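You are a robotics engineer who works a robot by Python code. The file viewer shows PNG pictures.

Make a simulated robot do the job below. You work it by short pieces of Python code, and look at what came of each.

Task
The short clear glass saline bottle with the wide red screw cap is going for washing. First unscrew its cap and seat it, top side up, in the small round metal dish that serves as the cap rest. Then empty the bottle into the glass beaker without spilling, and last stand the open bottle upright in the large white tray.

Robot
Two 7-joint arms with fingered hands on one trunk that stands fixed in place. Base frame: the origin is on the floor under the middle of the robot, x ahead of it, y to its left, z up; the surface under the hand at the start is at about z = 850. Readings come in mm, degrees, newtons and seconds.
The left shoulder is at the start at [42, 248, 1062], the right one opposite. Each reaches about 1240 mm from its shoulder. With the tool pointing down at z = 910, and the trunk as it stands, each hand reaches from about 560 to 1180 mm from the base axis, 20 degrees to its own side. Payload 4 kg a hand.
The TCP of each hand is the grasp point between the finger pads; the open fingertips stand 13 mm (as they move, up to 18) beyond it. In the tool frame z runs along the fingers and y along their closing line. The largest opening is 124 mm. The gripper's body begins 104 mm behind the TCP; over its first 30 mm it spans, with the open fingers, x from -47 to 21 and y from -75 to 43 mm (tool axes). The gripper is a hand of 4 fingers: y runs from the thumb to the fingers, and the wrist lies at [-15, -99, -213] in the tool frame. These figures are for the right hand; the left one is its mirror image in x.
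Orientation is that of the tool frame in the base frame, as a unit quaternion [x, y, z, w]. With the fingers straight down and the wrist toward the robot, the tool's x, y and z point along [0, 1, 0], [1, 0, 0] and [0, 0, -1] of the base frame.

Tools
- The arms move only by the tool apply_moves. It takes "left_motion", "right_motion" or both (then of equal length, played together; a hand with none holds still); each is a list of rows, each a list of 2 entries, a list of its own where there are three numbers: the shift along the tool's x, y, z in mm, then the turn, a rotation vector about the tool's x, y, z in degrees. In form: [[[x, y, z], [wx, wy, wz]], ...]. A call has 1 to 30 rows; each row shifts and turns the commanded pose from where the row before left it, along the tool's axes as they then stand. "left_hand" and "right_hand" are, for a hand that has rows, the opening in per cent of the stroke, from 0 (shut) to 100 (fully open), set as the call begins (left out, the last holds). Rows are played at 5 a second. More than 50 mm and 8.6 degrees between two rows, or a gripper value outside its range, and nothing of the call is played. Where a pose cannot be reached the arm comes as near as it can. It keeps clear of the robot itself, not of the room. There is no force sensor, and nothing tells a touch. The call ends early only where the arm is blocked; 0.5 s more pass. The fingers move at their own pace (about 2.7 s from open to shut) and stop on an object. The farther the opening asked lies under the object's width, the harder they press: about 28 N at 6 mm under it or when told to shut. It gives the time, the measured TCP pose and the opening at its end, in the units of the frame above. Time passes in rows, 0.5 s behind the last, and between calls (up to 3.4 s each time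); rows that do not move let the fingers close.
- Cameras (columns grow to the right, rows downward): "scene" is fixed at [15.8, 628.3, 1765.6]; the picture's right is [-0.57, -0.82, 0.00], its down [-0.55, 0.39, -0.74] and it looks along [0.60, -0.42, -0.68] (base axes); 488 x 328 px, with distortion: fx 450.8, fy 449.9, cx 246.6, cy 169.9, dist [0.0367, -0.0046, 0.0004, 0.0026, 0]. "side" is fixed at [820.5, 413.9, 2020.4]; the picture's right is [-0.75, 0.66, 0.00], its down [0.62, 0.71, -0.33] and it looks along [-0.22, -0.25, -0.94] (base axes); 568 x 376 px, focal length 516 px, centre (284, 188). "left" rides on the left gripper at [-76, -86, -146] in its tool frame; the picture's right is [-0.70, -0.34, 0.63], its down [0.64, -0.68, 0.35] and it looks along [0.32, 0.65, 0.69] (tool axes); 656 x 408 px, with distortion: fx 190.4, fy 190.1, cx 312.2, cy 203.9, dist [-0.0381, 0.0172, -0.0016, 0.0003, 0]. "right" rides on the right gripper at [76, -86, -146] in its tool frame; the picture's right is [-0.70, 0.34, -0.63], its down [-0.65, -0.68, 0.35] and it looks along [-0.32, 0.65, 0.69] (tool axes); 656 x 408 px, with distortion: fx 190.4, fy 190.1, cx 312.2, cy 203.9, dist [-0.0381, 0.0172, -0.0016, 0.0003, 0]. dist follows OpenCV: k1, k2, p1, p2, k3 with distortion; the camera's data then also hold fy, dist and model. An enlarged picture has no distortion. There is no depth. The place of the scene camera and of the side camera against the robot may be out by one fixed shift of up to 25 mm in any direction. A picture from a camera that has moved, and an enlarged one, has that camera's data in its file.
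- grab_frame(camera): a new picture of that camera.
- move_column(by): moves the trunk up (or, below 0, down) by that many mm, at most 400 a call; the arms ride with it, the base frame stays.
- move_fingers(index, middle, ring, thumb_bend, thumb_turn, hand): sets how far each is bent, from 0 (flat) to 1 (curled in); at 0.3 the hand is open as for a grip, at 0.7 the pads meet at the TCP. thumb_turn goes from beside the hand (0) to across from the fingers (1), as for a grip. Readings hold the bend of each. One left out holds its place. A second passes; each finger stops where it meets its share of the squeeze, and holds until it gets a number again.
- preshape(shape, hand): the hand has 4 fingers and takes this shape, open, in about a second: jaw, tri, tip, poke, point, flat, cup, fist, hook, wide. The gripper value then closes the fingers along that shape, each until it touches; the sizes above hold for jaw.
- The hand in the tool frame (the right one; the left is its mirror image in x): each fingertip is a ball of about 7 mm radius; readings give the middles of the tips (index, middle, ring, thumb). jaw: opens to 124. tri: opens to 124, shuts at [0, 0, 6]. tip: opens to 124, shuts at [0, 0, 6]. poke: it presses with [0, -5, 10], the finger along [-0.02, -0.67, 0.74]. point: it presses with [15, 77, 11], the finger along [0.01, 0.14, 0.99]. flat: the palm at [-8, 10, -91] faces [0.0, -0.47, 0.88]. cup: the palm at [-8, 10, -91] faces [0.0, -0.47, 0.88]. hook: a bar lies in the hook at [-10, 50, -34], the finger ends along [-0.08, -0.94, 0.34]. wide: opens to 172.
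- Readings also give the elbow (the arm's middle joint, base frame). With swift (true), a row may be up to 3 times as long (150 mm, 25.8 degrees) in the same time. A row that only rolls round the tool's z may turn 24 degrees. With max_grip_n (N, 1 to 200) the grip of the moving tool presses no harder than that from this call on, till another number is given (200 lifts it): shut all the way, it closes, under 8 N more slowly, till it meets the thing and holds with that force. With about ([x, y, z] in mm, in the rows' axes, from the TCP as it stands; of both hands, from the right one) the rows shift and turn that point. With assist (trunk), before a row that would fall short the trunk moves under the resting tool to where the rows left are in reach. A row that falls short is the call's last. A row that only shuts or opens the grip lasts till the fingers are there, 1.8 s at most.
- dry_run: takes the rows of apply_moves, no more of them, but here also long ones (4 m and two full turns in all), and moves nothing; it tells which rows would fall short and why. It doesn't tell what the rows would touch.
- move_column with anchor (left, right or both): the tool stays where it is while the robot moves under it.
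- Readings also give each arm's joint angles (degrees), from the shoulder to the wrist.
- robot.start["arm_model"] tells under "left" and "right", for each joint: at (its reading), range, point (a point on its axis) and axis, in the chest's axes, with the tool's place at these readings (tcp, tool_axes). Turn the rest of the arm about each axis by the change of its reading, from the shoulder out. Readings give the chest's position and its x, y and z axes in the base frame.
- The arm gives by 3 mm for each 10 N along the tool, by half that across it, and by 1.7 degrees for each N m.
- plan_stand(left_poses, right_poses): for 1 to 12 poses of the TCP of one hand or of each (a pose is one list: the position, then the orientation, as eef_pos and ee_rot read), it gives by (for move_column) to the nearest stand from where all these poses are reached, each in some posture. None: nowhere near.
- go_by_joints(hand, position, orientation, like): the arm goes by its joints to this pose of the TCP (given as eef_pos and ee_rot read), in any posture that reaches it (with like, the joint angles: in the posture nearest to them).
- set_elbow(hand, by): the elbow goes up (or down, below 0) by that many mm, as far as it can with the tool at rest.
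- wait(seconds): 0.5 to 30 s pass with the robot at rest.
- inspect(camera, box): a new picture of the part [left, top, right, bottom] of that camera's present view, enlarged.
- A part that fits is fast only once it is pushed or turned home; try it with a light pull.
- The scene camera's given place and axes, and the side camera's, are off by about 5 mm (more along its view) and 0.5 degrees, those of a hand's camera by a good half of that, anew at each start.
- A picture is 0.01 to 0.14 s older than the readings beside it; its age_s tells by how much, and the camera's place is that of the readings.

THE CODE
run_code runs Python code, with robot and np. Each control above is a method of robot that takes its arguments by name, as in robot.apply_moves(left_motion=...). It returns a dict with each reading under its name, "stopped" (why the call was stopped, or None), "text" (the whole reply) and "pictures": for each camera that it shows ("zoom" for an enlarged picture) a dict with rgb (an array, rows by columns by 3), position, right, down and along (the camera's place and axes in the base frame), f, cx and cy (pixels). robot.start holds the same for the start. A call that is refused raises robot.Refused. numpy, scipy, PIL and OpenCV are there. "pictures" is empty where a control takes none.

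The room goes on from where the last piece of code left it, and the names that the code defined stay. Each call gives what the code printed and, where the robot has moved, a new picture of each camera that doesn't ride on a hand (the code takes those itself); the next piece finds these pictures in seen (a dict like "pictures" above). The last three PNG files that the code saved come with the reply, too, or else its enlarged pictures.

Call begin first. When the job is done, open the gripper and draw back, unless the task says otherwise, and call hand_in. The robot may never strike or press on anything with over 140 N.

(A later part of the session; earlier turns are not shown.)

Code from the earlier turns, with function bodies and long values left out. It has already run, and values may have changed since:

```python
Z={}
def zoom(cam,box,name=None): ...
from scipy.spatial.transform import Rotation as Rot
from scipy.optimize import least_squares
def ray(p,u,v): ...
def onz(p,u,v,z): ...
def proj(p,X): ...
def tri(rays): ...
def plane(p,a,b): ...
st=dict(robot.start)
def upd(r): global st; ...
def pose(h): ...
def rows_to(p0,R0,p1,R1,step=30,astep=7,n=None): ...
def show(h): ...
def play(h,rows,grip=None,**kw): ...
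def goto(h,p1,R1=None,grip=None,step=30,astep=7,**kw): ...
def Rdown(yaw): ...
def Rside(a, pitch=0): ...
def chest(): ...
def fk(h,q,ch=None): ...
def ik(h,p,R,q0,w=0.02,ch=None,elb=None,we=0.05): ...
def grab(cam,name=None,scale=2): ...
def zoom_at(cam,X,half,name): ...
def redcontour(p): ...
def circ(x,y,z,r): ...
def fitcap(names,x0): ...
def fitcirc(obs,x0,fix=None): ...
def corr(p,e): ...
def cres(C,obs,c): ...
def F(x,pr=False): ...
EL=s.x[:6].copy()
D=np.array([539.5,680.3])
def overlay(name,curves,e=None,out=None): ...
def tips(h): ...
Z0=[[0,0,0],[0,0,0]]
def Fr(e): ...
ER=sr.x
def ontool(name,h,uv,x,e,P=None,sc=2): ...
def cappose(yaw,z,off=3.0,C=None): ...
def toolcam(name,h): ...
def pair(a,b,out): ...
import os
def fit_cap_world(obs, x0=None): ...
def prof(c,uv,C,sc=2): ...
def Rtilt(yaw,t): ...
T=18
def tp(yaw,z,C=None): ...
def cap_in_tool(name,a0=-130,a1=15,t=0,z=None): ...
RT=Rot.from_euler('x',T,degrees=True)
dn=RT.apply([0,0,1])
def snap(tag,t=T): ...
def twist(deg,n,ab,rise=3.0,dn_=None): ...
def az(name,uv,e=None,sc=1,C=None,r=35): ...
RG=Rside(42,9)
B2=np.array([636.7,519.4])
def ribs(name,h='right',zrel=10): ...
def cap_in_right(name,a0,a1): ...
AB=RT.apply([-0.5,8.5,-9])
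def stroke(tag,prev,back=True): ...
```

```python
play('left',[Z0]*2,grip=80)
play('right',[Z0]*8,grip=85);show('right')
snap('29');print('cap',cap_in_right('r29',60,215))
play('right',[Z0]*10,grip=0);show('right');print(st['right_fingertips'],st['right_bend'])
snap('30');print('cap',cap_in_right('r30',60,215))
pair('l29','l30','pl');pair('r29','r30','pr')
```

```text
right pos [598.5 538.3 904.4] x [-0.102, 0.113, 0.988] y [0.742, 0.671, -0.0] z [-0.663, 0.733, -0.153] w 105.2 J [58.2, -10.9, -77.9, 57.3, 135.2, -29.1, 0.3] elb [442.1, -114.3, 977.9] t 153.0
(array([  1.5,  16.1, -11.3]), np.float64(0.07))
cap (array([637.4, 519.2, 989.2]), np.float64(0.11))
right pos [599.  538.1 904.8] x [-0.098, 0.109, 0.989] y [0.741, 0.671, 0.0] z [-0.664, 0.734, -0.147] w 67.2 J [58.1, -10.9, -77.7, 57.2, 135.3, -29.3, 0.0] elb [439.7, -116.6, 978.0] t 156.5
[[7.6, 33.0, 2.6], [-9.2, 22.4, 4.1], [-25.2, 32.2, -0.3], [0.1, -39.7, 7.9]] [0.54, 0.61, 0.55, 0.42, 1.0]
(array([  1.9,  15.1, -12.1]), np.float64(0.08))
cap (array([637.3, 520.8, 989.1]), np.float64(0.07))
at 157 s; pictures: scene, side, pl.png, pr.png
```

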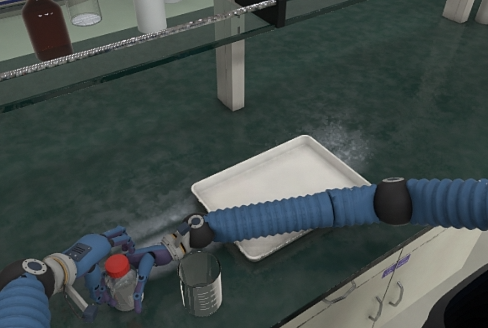

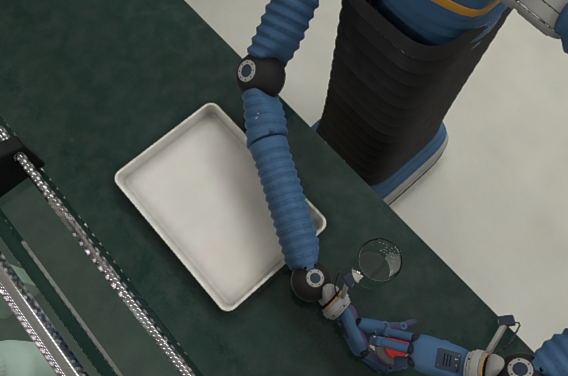

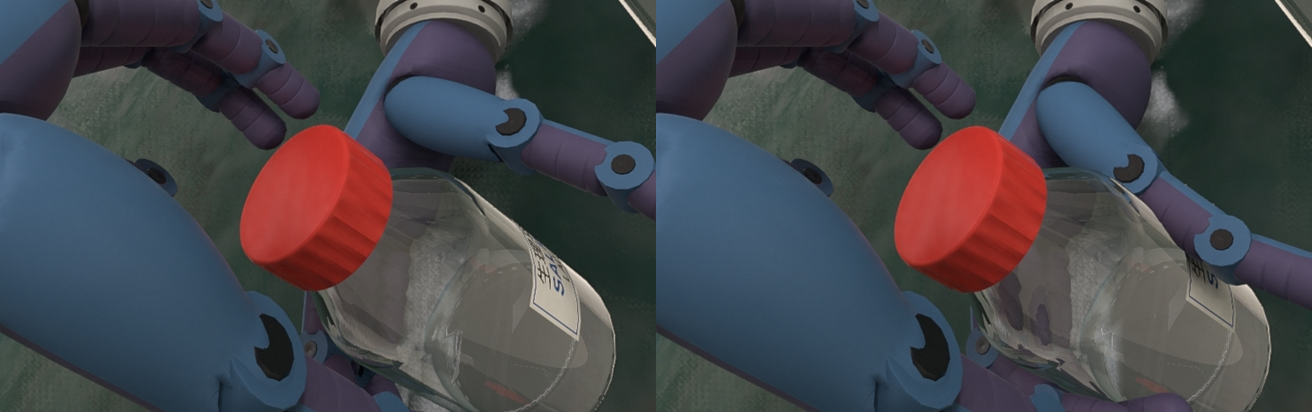

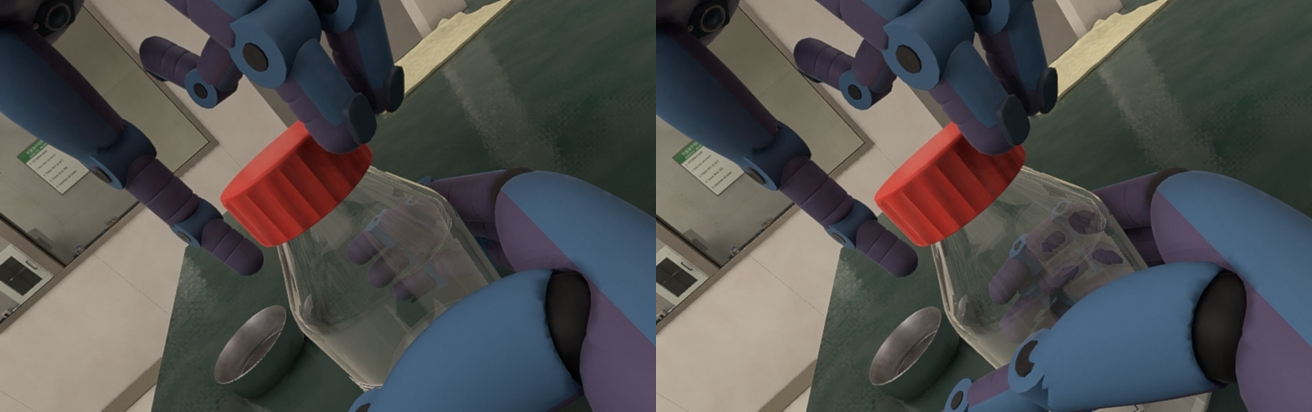

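```python
B2=np.array([636.8,520.5])
play('left',[[RT.apply([1.0,3.0,0.8]).tolist(),[0,0,0]]]*2,grip=66)
snap('31');show('left')
AB=RT.apply([-0.5,8,-9])
stroke('32','31',back=False)
play('left',[[(-dn*1).tolist(),[0,0,0]]]*4);show('left');show('right')
snap('33')
pair('l32a','l33','pl');pair('r32a','r33','pr')
```

```text
(array([ -1.6,   7.8, -14.9]), np.float64(0.08))
left pos [632.5 528.9 972.6] x [0.838, 0.545, 0.0] y [0.518, -0.797, 0.311] z [0.17, -0.261, -0.95] w 85.9 J [-43.6, 98.5, 29.1, 101.7, 147.7, -40.3, -73.7] elb [102.6, 758.7, 1286.2] t 157.4
48.9 [[-8.6, 36.2, 4.9], [10.0, 37.3, 5.4], [24.0, -8.0, -79.0], [0.9, -24.4, 8.6]]
left pos [628.6 516.8 972.1] x [-0.466, 0.885, -0.005] y [0.841, 0.445, 0.31] z [0.276, 0.14, -0.951] w 46.5 J [-41.4, 105.5, 24.1, 127.2, 26.8, -64.9, 100.6] elb [141.9, 745.2, 1335.0] t 165.0
right pos [600.  538.8 906.5] x [-0.097, 0.111, 0.989] y [0.742, 0.671, -0.002] z [-0.664, 0.733, -0.148] w 66.7 J [58.3, -10.9, -78.1, 57.3, 135.7, -29.1, 0.1] elb [442.7, -118.4, 977.3] t 165.0
[[-8.6, 36.2, 4.9], [9.2, 37.8, 5.9], [23.8, -6.8, -79.0], [-0.3, -23.6, 7.7]]
(array([  3.2,  17.6, -10.3]), np.float64(0.08))
left pos [628.2 515.9 976.6] x [-0.477, 0.879, -0.005] y [0.835, 0.455, 0.309] z [0.274, 0.143, -0.951] w 46.5 J [-41.1, 105.6, 24.2, 127.1, 27.5, -65.3, 100.6] elb [141.3, 745.7, 1335.3] t 166.1
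right pos [600.1 539.1 906.6] x [-0.099, 0.114, 0.989] y [0.742, 0.67, -0.002] z [-0.662, 0.734, -0.151] w 66.3 J [58.4, -10.9, -78.1, 57.2, 135.6, -29.0, 0.2] elb [439.1, -110.3, 978.8] t 166.1
(array([  3.4,  18.1, -10. ]), np.float64(0.08))
at 166 s; pictures: scene, side, pl.png, pr.png
```

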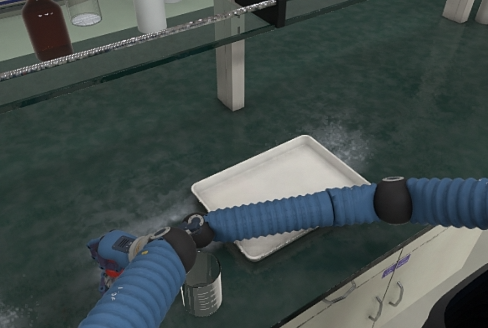

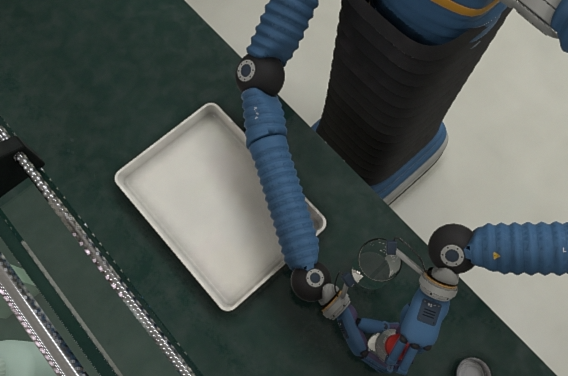

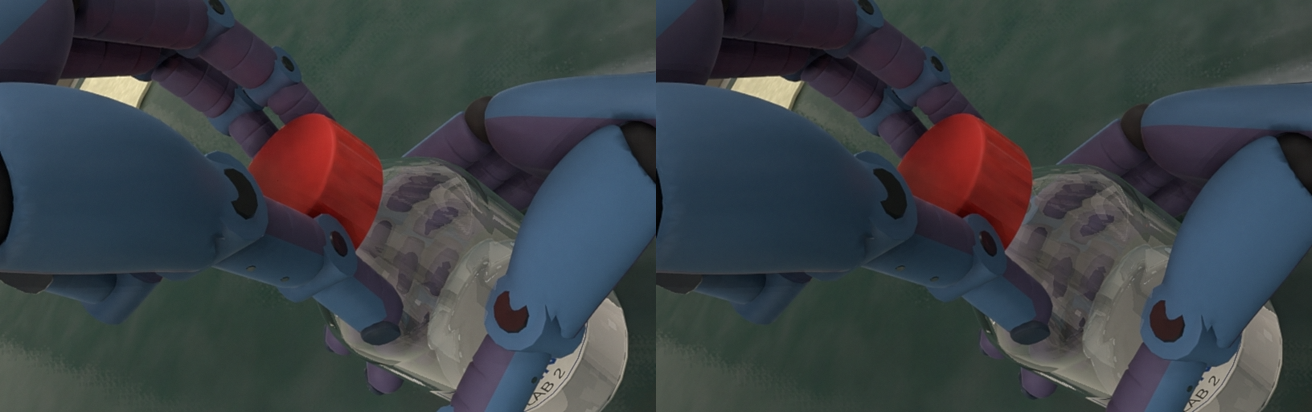

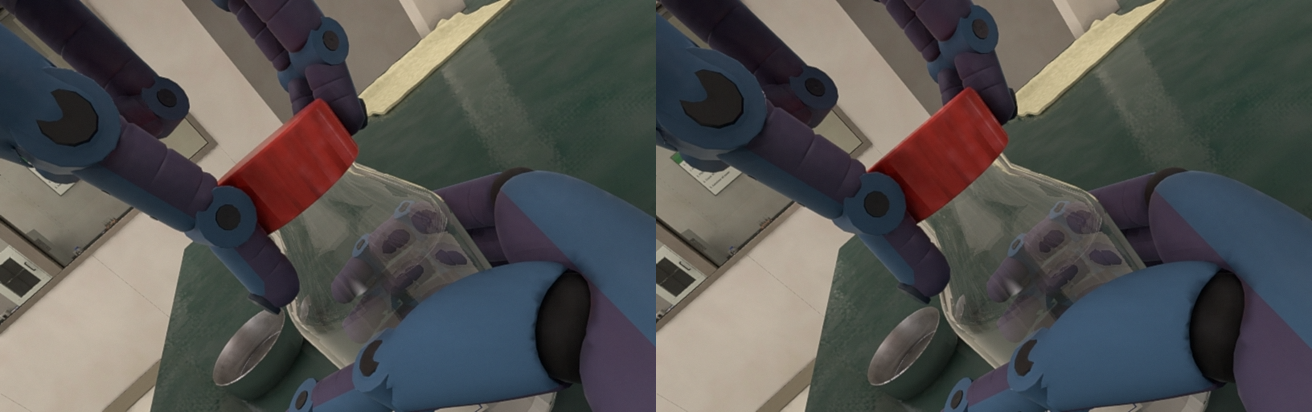

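```python
play('left',[[(dn*1).tolist(),[0,0,0]]]*5)
play('left',[Z0]*6,grip=68)
p,R=pose('left');goto('left',p+[0,0,60],R,step=15)
goto('left',np.r_[B2,1035]-[20,0,0],Rdown(0))
zoom_at('right',np.r_[B2,975],70,'r34')
r=upd(robot.move_fingers(hand='left',thumb_bend=0.7,index=0.38,middle=0.38));r=upd(robot.wait(seconds=1));print(st['left_fingertips'],st['left_bend'])
zoom_at('right',np.r_[B2,1020],100,'r35');overlay('r35',[tips('left')],ER)
print(cap_in_right('r34',0,360))
```

```text
left pos [ 628.   517.6 1030.2] x [-0.474, 0.88, -0.004] y [0.837, 0.452, 0.309] z [0.274, 0.143, -0.951] w 84.0 J [-35.0, 104.4, 24.4, 127.9, 33.0, -66.9, 95.1] elb [123.8, 747.3, 1347.1] t 171.5
left pos [ 616.5  521.2 1036.5] x [0.003, 1.0, 0.001] y [1.0, -0.003, -0.004] z [-0.004, 0.001, -1.0] w 84.0 J [-24.5, 102.8, 18.8, 118.5, 71.2, -49.0, 44.3] elb [98.8, 752.6, 1348.3] t 173.0
[[-8.1, 55.7, 4.6], [9.7, 57.0, 5.9], [23.7, -11.3, -67.6], [-6.2, -7.9, 6.9]] [0.38, 0.38, 0.95, 0.7, 0.99]
(array([636. , 523.1, 989.8]), np.float64(0.47))
at 175 s; pictures: scene, side, r34.png, r35.png
```

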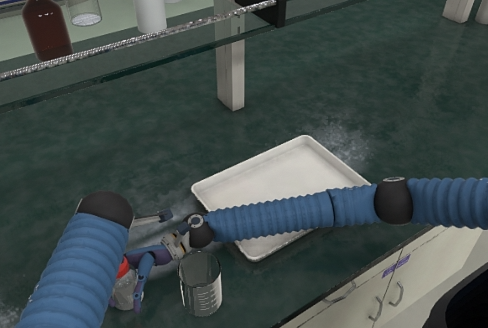

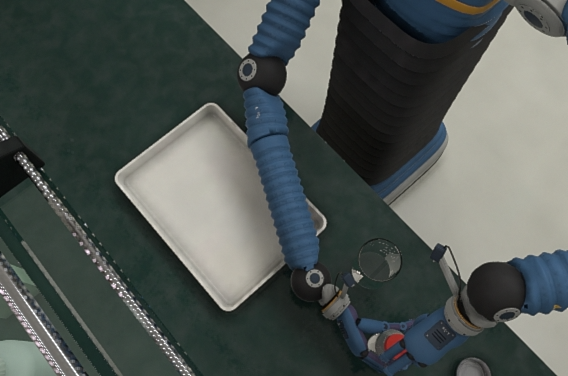

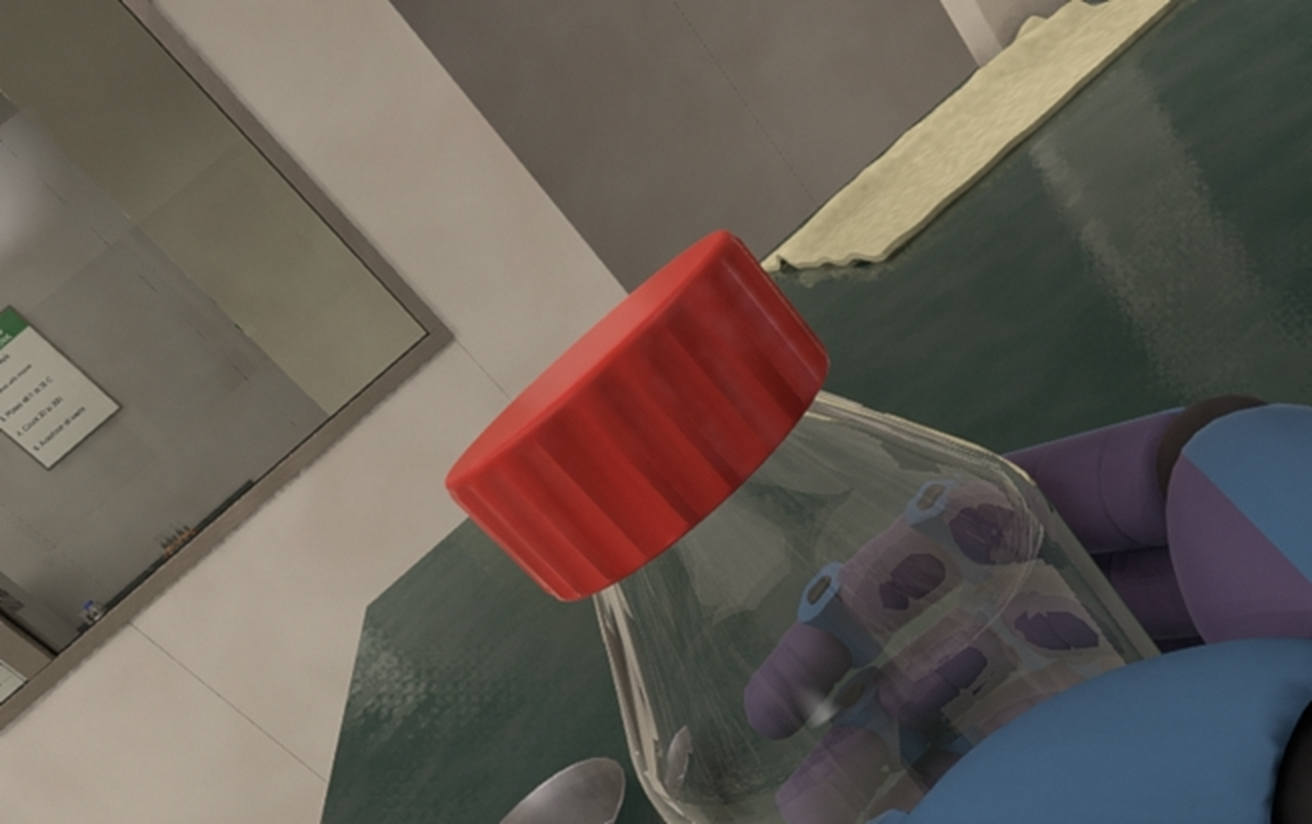

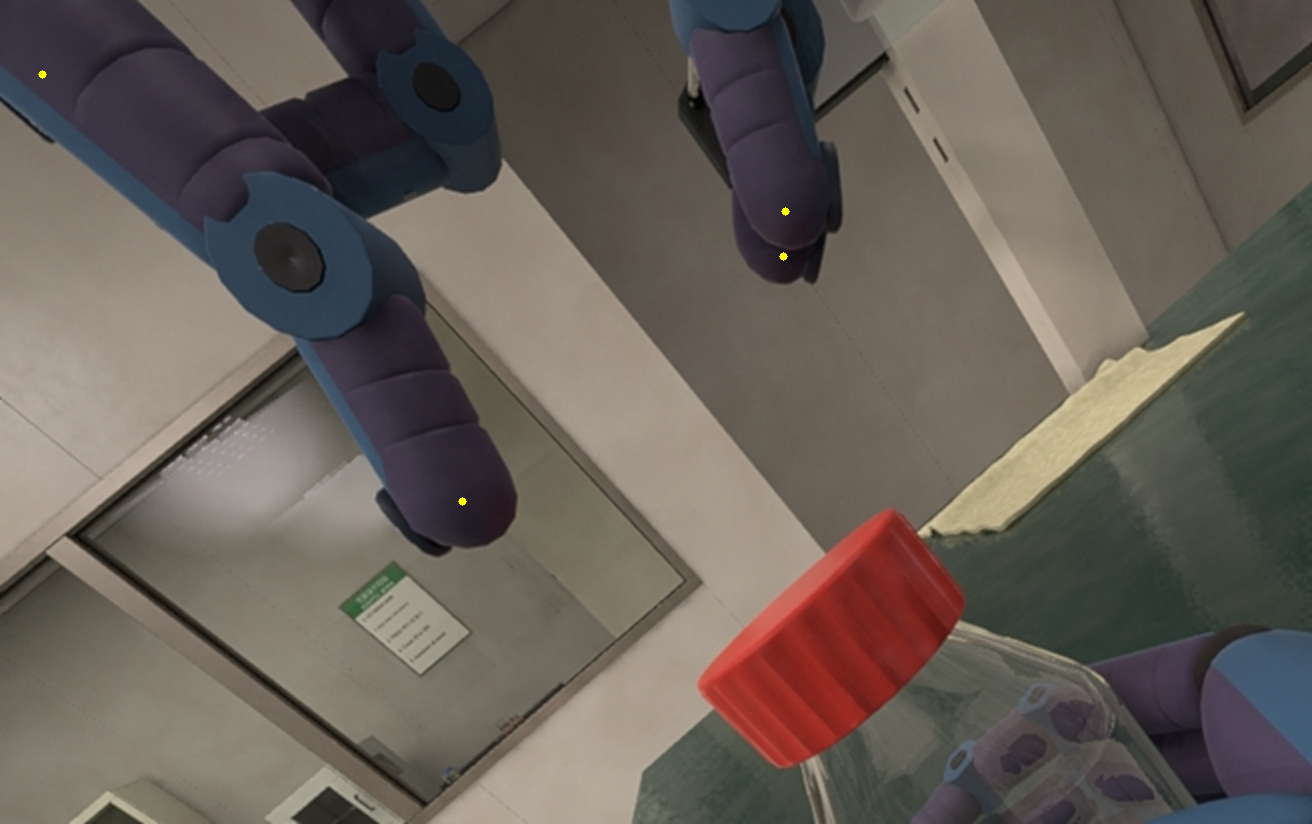

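```python
for lab,uv,x in [('th IP',(290,257),-15),('th tip c',(455,487),-6),('th tip in',(516,492),-6),('th tip in2',(488,432),-6),('th dist in',(448,368),-6),('th dist in2',(410,303),-6),('th low',(480,545),-6),('th low2',(508,528),-6),('nail',(440,555),-6),('nail2',(378,495),-6),('idx c',(778,200),-8),('idx in',(735,185),-8),('idx in2',(695,50),-8),('idx low',(800,246),-8),('nail',(838,230),-8)]:
    print(lab,ontool('r35','left',uv,x,ER))
zoom_at('left',np.r_[B2,985],45,'l35')
def fit_cap5(obs,x0=None):
    data=[]
    for c,n,a0,a1 in obs:
        an=np.radians(np.arange(a0,a1,5.));dd=np.stack([np.cos(an),np.sin(an)])
        data.append((c,dd,(redcontour(Z[n])@dd).max(0)+.5))
    P0=np.vstack([circ(0,0,0,23.3),circ(0,0,-1,23.8),circ(0,0,-19.3,23.8)])
    def f(x):
        P=Rot.from_rotvec(np.radians([x[3],x[4],0])).apply(P0)+x[:3]
        return np.concatenate([((proj(c,P)@dd).max(0)-s_)/c['f']*170 for c,dd,s_ in data])
    s=least_squares(f,np.r_[B2,988,0,0] if x0 is None else x0);return s.x,round(np.abs(s.fun).mean(),2)
print(fit_cap5([(corr(Z['r34'],ER),'r34',0,360)]),fit_cap5([(corr(Z['r20'],ER),'r20',0,360)]))
```

```text
th IP [-15.   -0.5 -21.3]
th tip c [-6.  -7.2  5. ]
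th tip in [-6.  -1.4 10.2]
th tip in2 [-6.   1.7  2.4]
th dist in [-6.   3.8 -6.1]
th dist in2 [ -6.    6.  -14.1]
th low [ -6.  -10.6  12.5]
th low2 [-6.  -5.9 13.1]
nail [ -6.  -15.7  10.3]
nail2 [ -6.  -15.6   0.1]
idx c [-8.  55.8  3.1]
idx in [-8.  51.7 -1.5]
idx in2 [ -8.   57.7 -15.8]
idx low [-8.  54.7  9.2]
nail [-8.  60.9 10.6]
(array([637.3, 522.3, 988.5,  -1.1,  -2. ]), np.float64(0.09)) (array([636.6, 518.8, 985.7,  -0.1,  -1.2]), np.float64(0.1))
at 175 s; pictures: l35.png
```

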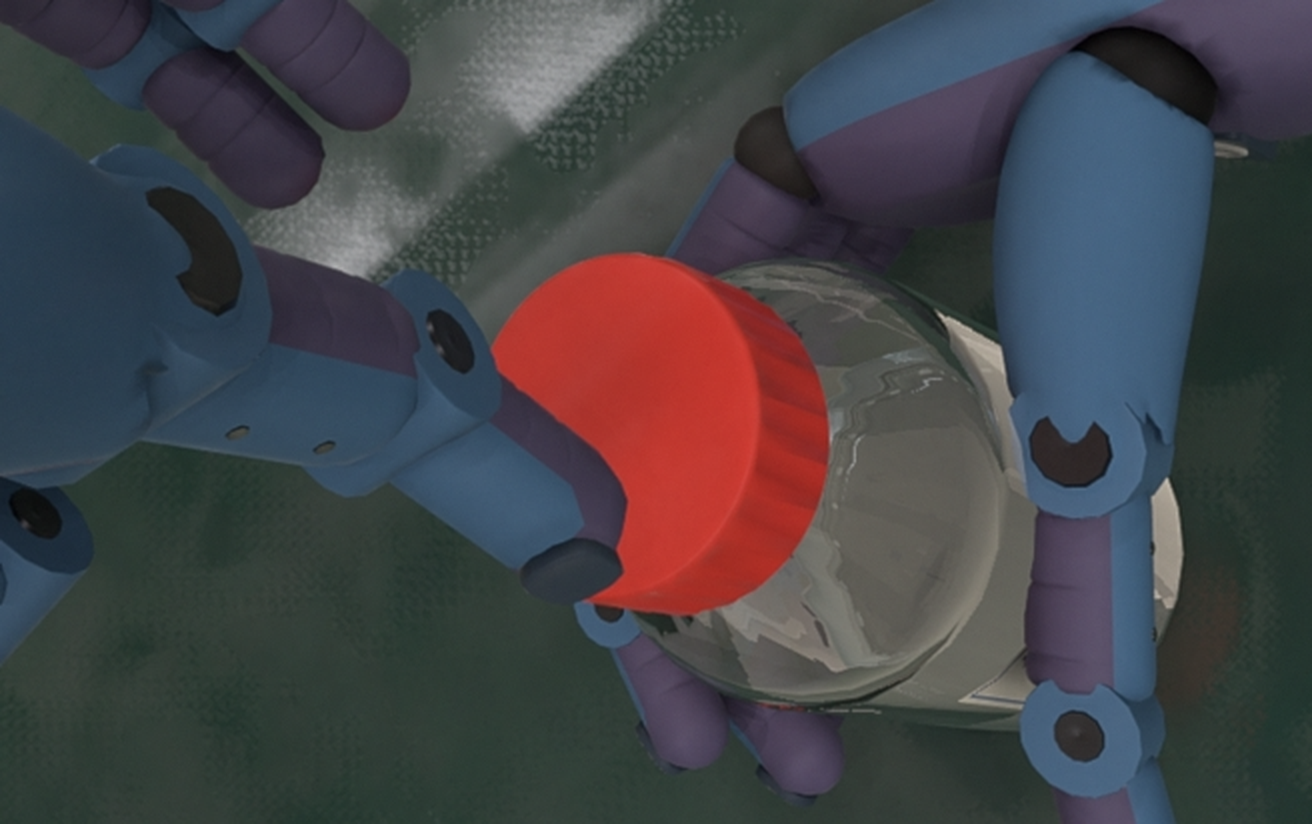

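```python
print(fit_cap5([(corr(Z['r34'],ER),'r34',0,360),(corr(Z['l35'],EL),'l35',-140,95)]))
C3=np.array([637.2,522.6]);OFF=np.array([-2,25,1.5])
upd(robot.move_fingers(hand='left',thumb_bend=0.66,index=0.33,middle=0.33))
R=Rdown(0)
goto('left',np.r_[C3,1005]-R.apply(OFF),R,step=15,max_grip_n=10)
goto('left',np.r_[C3,987.5]-R.apply(OFF),R,step=5);print(st['left_fingertips'],st['left_bend'])
zoom_at('right',np.r_[C3,985],70,'r36');zoom_at('left',np.r_[C3,985],45,'l36')
print(cap_in_tool('l36',-130,60),cap_in_tool('l36',-130,60,z=1.5))
```

```text
(array([637. , 522.1, 988.4,  -1.6,  -2. ]), np.float64(0.41))
left pos [ 612.3  522.5 1007.5] x [0.001, 1.0, 0.003] y [1.0, -0.001, -0.003] z [-0.003, 0.003, -1.0] w 63.4 J [-26.1, 101.8, 18.1, 119.0, 68.1, -47.7, 45.8] elb [96.3, 752.9, 1334.1] t 177.1
left pos [612.  525.3 987.9] x [0.003, 1.0, -0.003] y [1.0, -0.003, 0.003] z [0.003, -0.003, -1.0] w 63.4 J [-27.8, 101.4, 17.5, 118.7, 66.1, -45.8, 46.7] elb [96.6, 755.2, 1326.4] t 178.1
[[-8.1, 63.1, 5.1], [9.2, 65.2, 5.5], [23.7, -11.3, -67.6], [-4.9, -14.0, 6.6]] [0.33, 0.33, 0.95, 0.65, 0.99]
(array([-2.4, 24.4,  2.9]), np.float64(0.1)) (array([-2.8, 23.4, -8. ]), np.float64(0.11))
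at 178 s; pictures: scene, side, r36.png, l36.png
```

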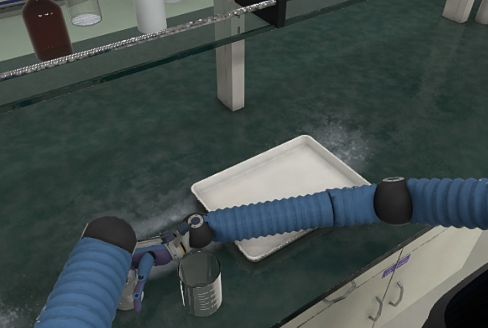

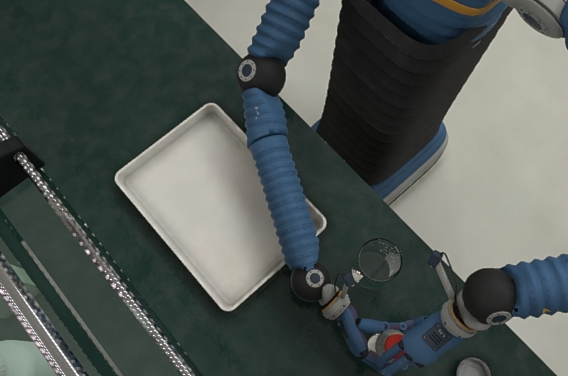

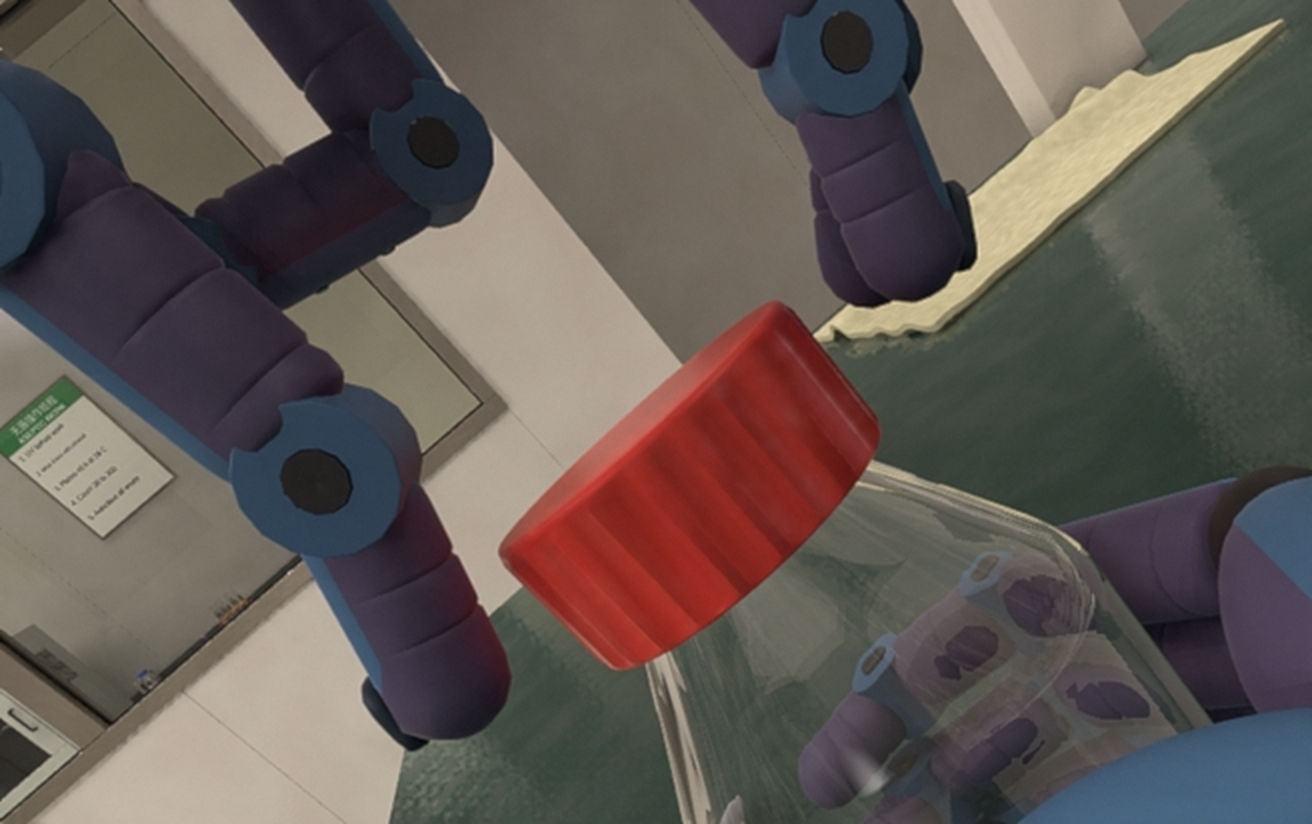

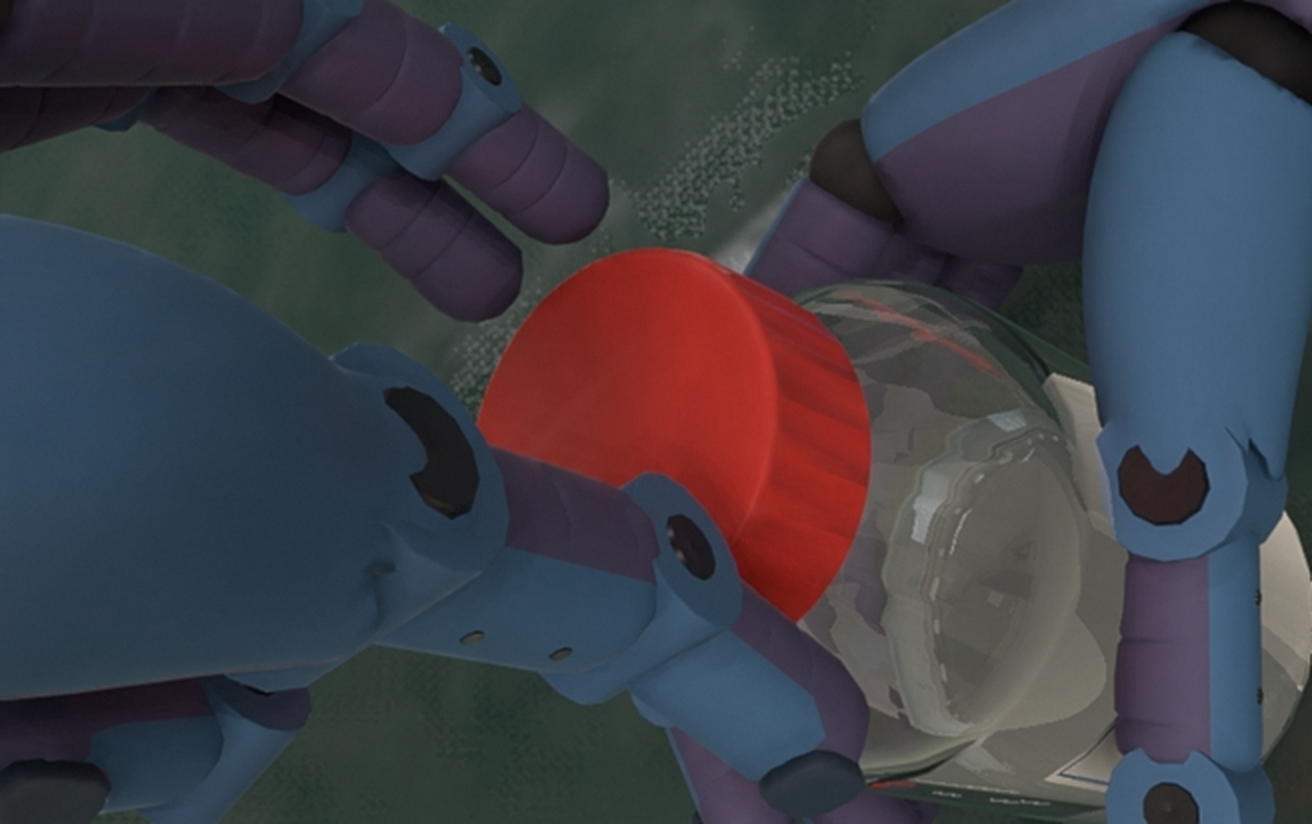

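```python
upd(robot.move_fingers(hand='left',thumb_bend=0.695,index=0.385,middle=0.385));print(st['left_fingertips'],st['left_bend'])
upd(robot.move_fingers(hand='left',thumb_bend=0.73,index=0.45,middle=0.45));upd(robot.wait(seconds=1));print(st['left_fingertips'],st['left_bend'],st['left_gripper_width'])
a=zoom_at('right',np.r_[C3,985],70,'r37');os.remove('r37.png')
play('left',[[[0,0,-1],[0,0,0]]]*6);show('left');show('right')
b=zoom_at('right',np.r_[C3,985],70,'r38');os.remove('r38.png')
zoom_at('left',np.r_[C3,990],45,'l38');print(cap_in_tool('l38',-130,30))
pair('r37','r38','pr')
```

```text
[[-8.1, 57.2, 5.1], [9.5, 57.1, 4.6], [23.7, -11.3, -67.6], [-4.9, -10.2, 7.5]] [0.38, 0.38, 0.95, 0.69, 0.99]
[[-8.5, 51.8, 4.3], [9.3, 50.3, 5.7], [23.7, -11.3, -67.6], [-6.3, -7.4, 6.8]] [0.41, 0.42, 0.95, 0.7, 0.99] 44.0
left pos [613.7 525.8 992.7] x [0.001, 1.0, -0.003] y [1.0, -0.001, 0.003] z [0.003, -0.003, -1.0] w 43.9 J [-27.1, 101.3, 17.5, 118.7, 66.7, -46.2, 46.2] elb [95.8, 755.2, 1329.9] t 182.5
right pos [600.3 539.4 906.7] x [-0.102, 0.112, 0.989] y [0.743, 0.67, 0.001] z [-0.662, 0.734, -0.151] w 66.5 J [58.0, -11.0, -77.8, 56.9, 135.5, -29.3, -0.4] elb [441.3, -113.6, 979.3] t 182.5
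(array([-3.3, 22.9,  2.9]), np.float64(0.1))
at 183 s; pictures: scene, side, l38.png, pr.png
```

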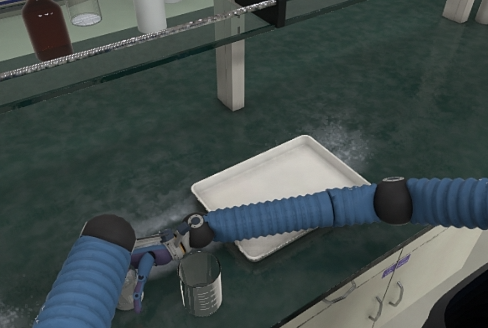

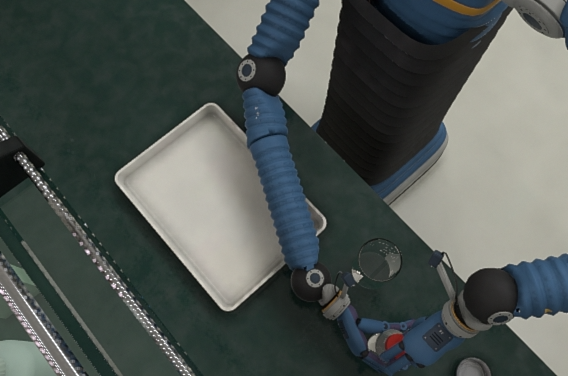

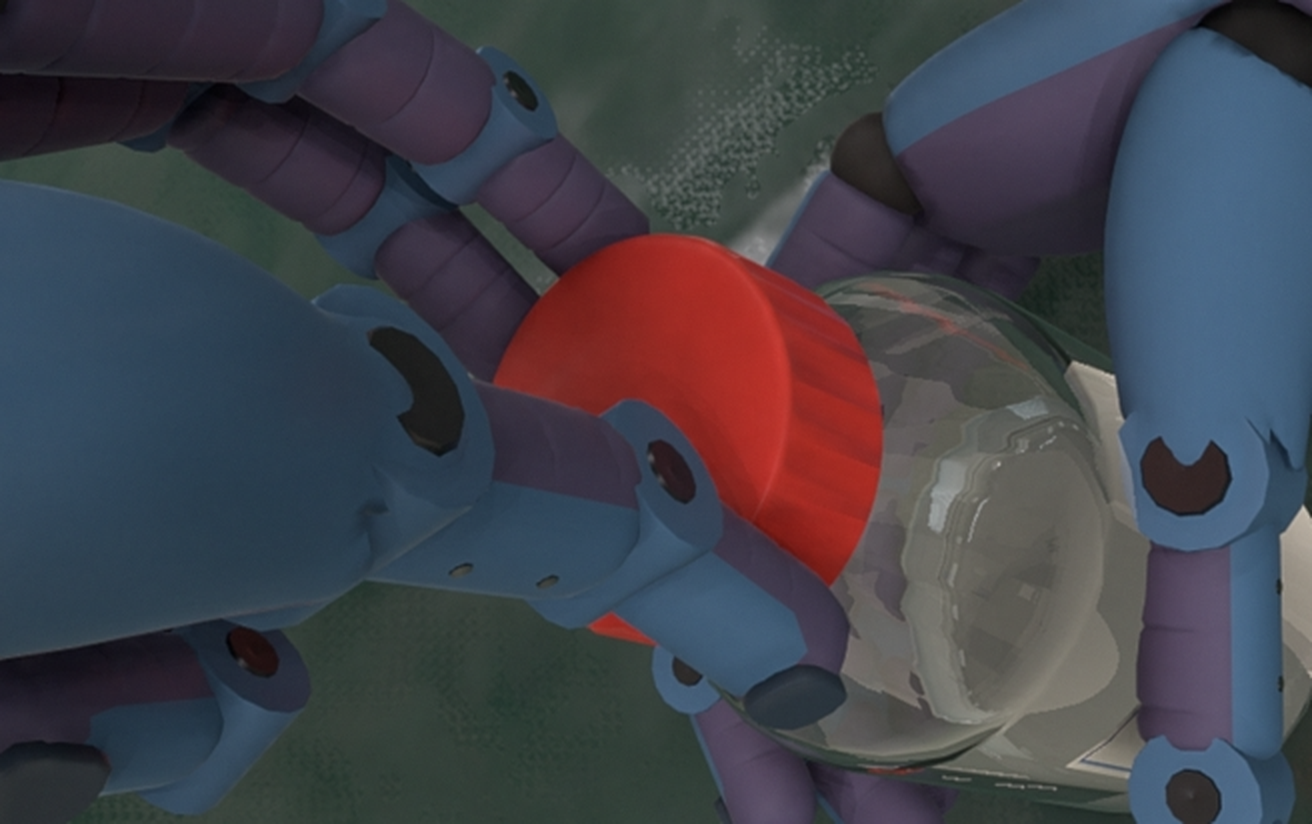

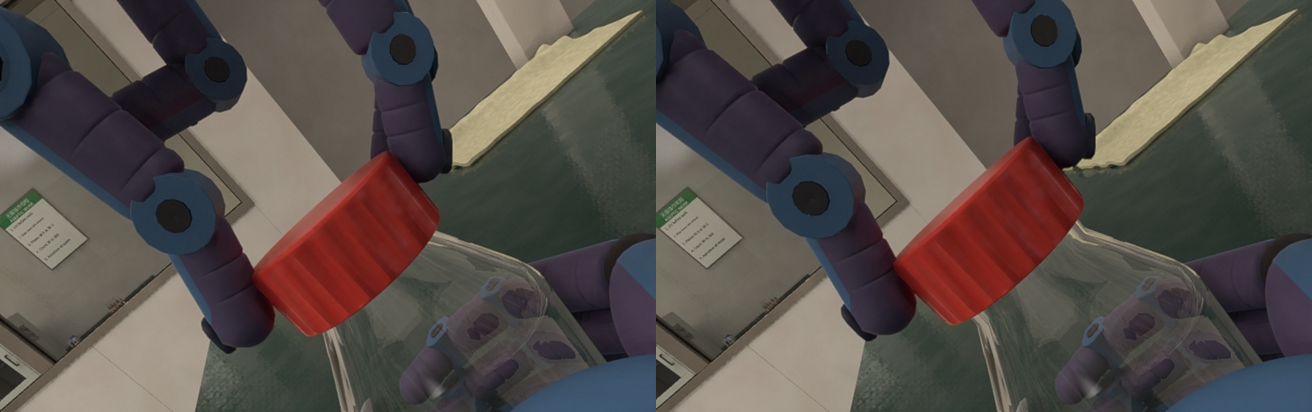

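```python
play('left',[[[0,0,-3],[0,0,0]]]*10);show('left')
zoom_at('right',np.r_[C3,995],80,'r39')
zoom_at('left',np.r_[C3,1020],45,'l39');print(cap_in_tool('l39',-130,30));os.remove('l39.png')
OFF=np.array([-3.3,23,2.5])
R=Rdown(0)
goto('left',np.r_[D,1010]-R.apply(OFF),R,step=15)
goto('left',np.r_[D,925]-R.apply(OFF),R,step=15)
zoom_at('right',np.r_[D,890],45,'r40');overlay('r40',[circ(*D,872.3,35.9),circ(*D,851,32.7)],ER)
zoom_at('left',np.r_[D,890],50,'l40');overlay('l40',[circ(*D,872.3,35.9),circ(*D,851,32.7)],EL);print(cap_in_tool('l40',-130,30))
```

```text
left pos [ 612.2  526.  1024.3] x [0.001, 1.0, -0.003] y [1.0, -0.001, 0.003] z [0.003, -0.003, -1.0] w 43.9 J [-23.7, 101.0, 17.8, 118.9, 69.9, -49.0, 43.9] elb [90.7, 756.3, 1334.2] t 184.9
(array([-3.7, 21.9,  1.8]), np.float64(0.1))
left pos [ 516.9  681.6 1012.4] x [-0.006, 1.0, -0.003] y [1.0, 0.006, -0.0] z [0.0, -0.003, -1.0] w 43.8 J [-23.4, 66.8, 39.9, 115.4, 69.1, -74.3, 10.2] elb [-38.5, 734.2, 1068.1] t 187.8
left pos [515.5 685.9 926.3] x [0.0, 1.0, 0.001] y [1.0, 0.0, -0.001] z [-0.001, 0.001, -1.0] w 43.8 J [-25.1, 62.9, 34.1, 113.8, 64.3, -67.3, 7.6] elb [-54.3, 719.2, 1042.5] t 189.4
(array([-3.5, 22.5,  2.3]), np.float64(0.12))
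at 189 s; pictures: scene, side, r39.png, r40.png, l40.png
```

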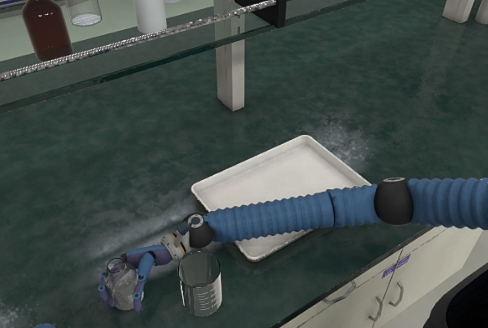

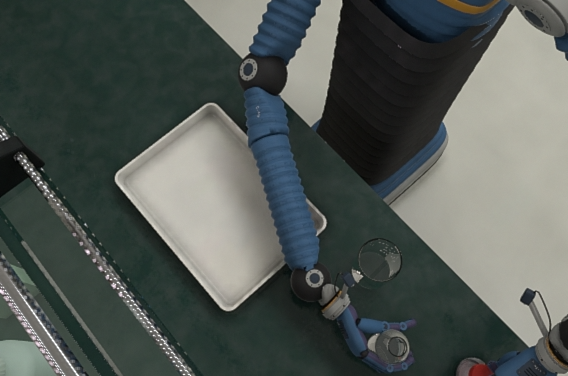

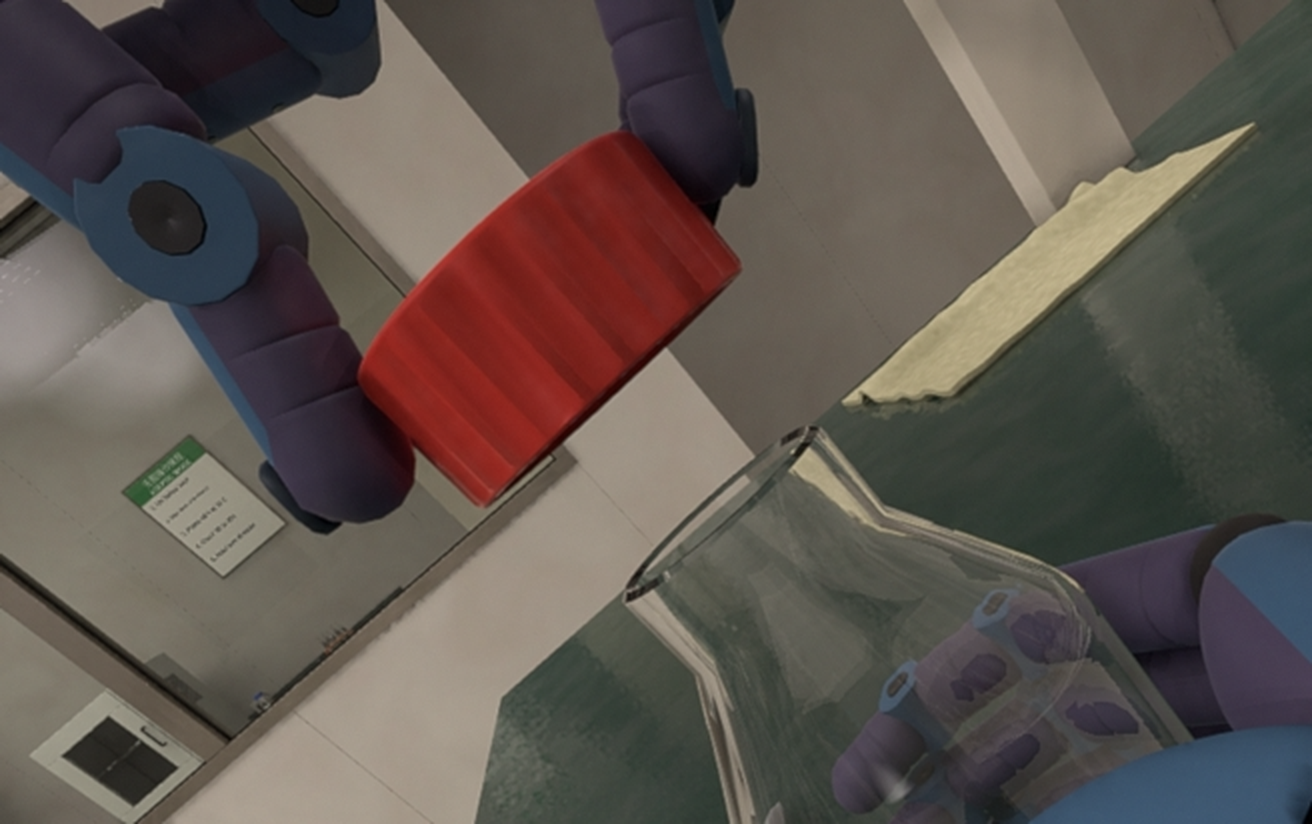

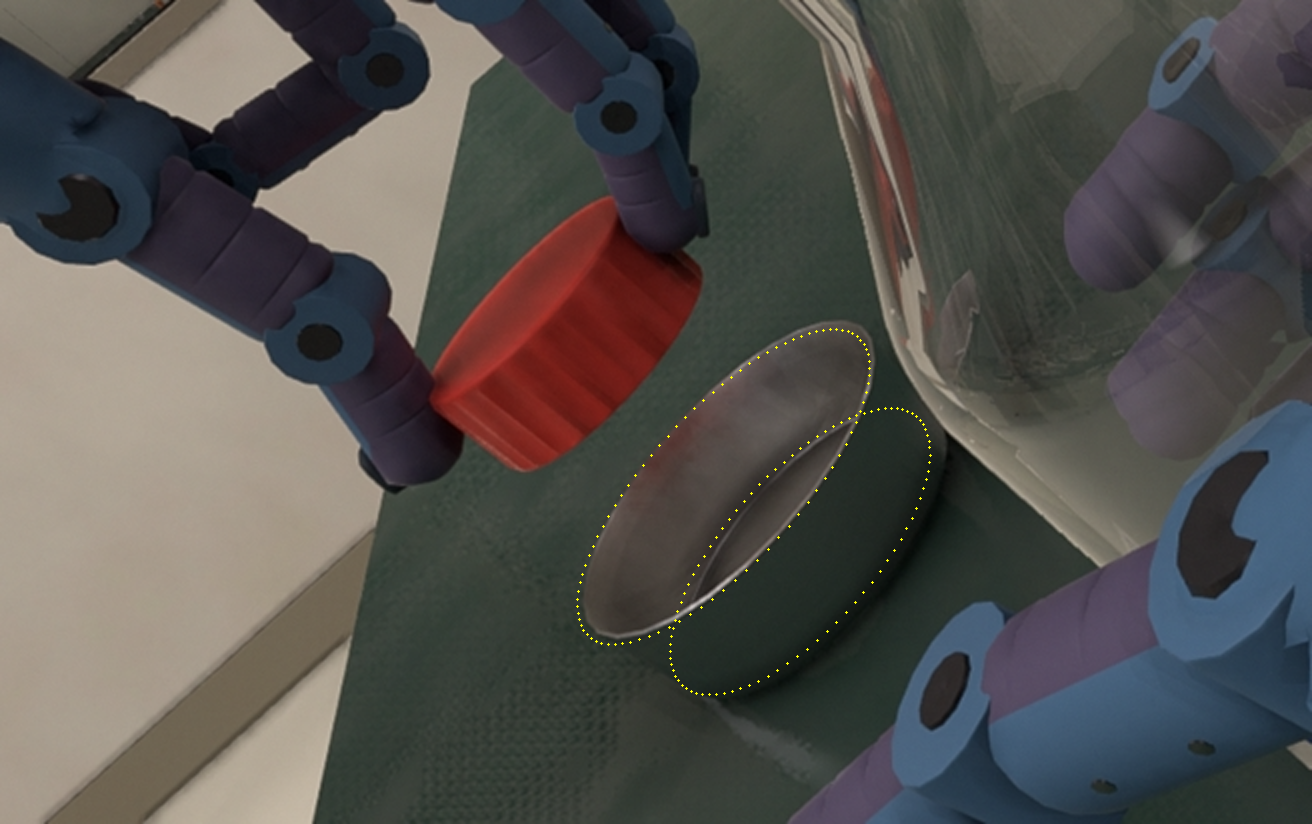

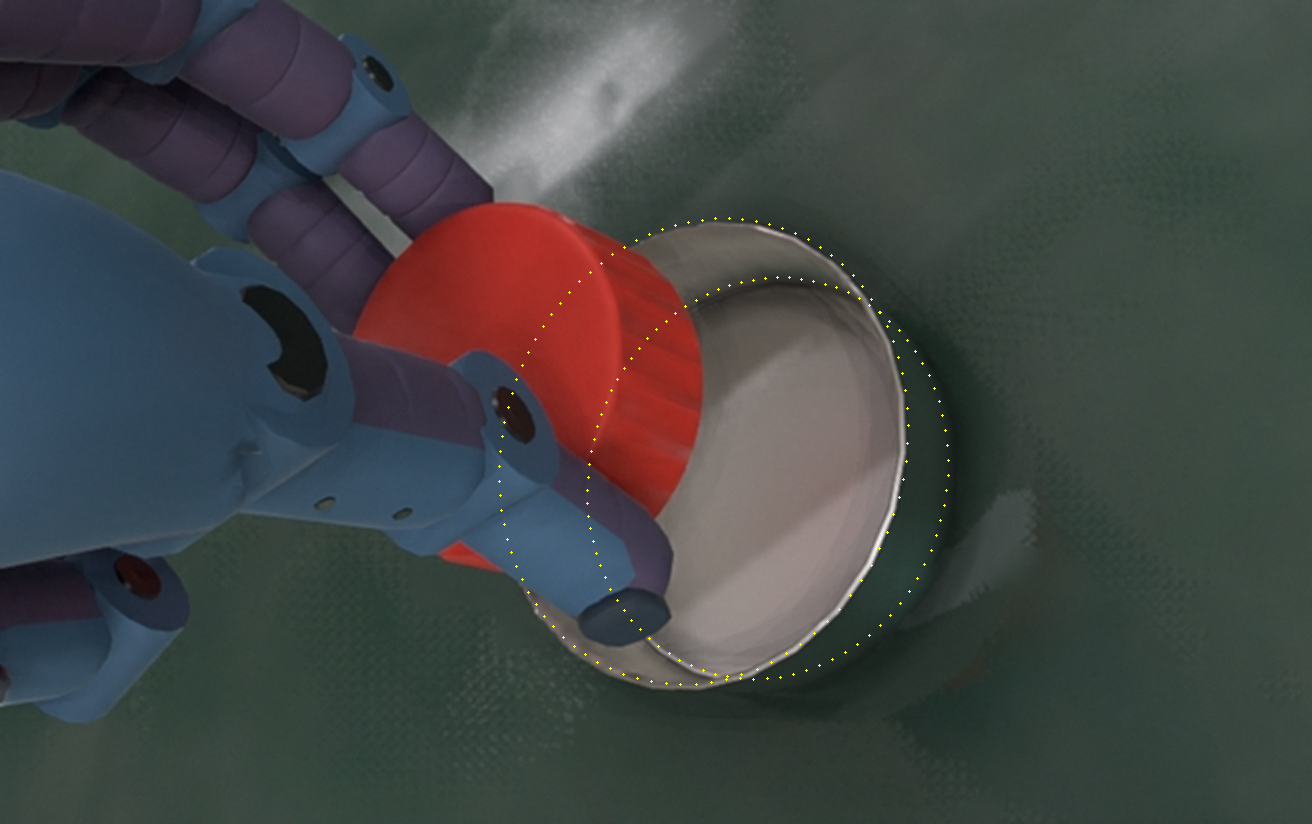

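```python
Z['_l40']=toolcam('l40','left')
p,R=pose('left')
pts=[(660,235),(730,222),(800,240),(860,287),(895,360),(905,440),(885,540),(830,622),(760,672),(690,689),(620,675),(560,635)]
dt,res=fitcirc([('_l40',pts,2)],[0,22,54,35.9],fix={3:35.9});print('dish in tool',dt,res,'by readings',R.inv().apply(np.r_[D,872.3]-p))
d=np.array([dt[0]-(-3.5),dt[1]-(22.5-2),35])
play('left',[[(d/6).tolist(),[0,0,0]]]*6);show('left')
zoom_at('right',np.r_[D,875],32,'r41')
zoom_at('left',np.r_[D,880],45,'l41');print(cap_in_tool('l41',-130,30))
```

```text
dish in tool [-5.4 23.8 54.7 35.9] 0.15926604673140154 by readings [-5.7 24.1 54. ]
left pos [520.1 682.5 891.9] x [-0.0, 1.0, 0.001] y [1.0, -0.0, 0.001] z [0.001, 0.001, -1.0] w 43.8 J [-25.1, 62.3, 30.6, 112.7, 62.4, -64.0, 7.6] elb [-59.0, 715.8, 1033.7] t 191.0
(array([-3.1, 23.3,  3.3]), np.float64(0.11))
at 191 s; pictures: scene, side, r41.png, l41.png
```

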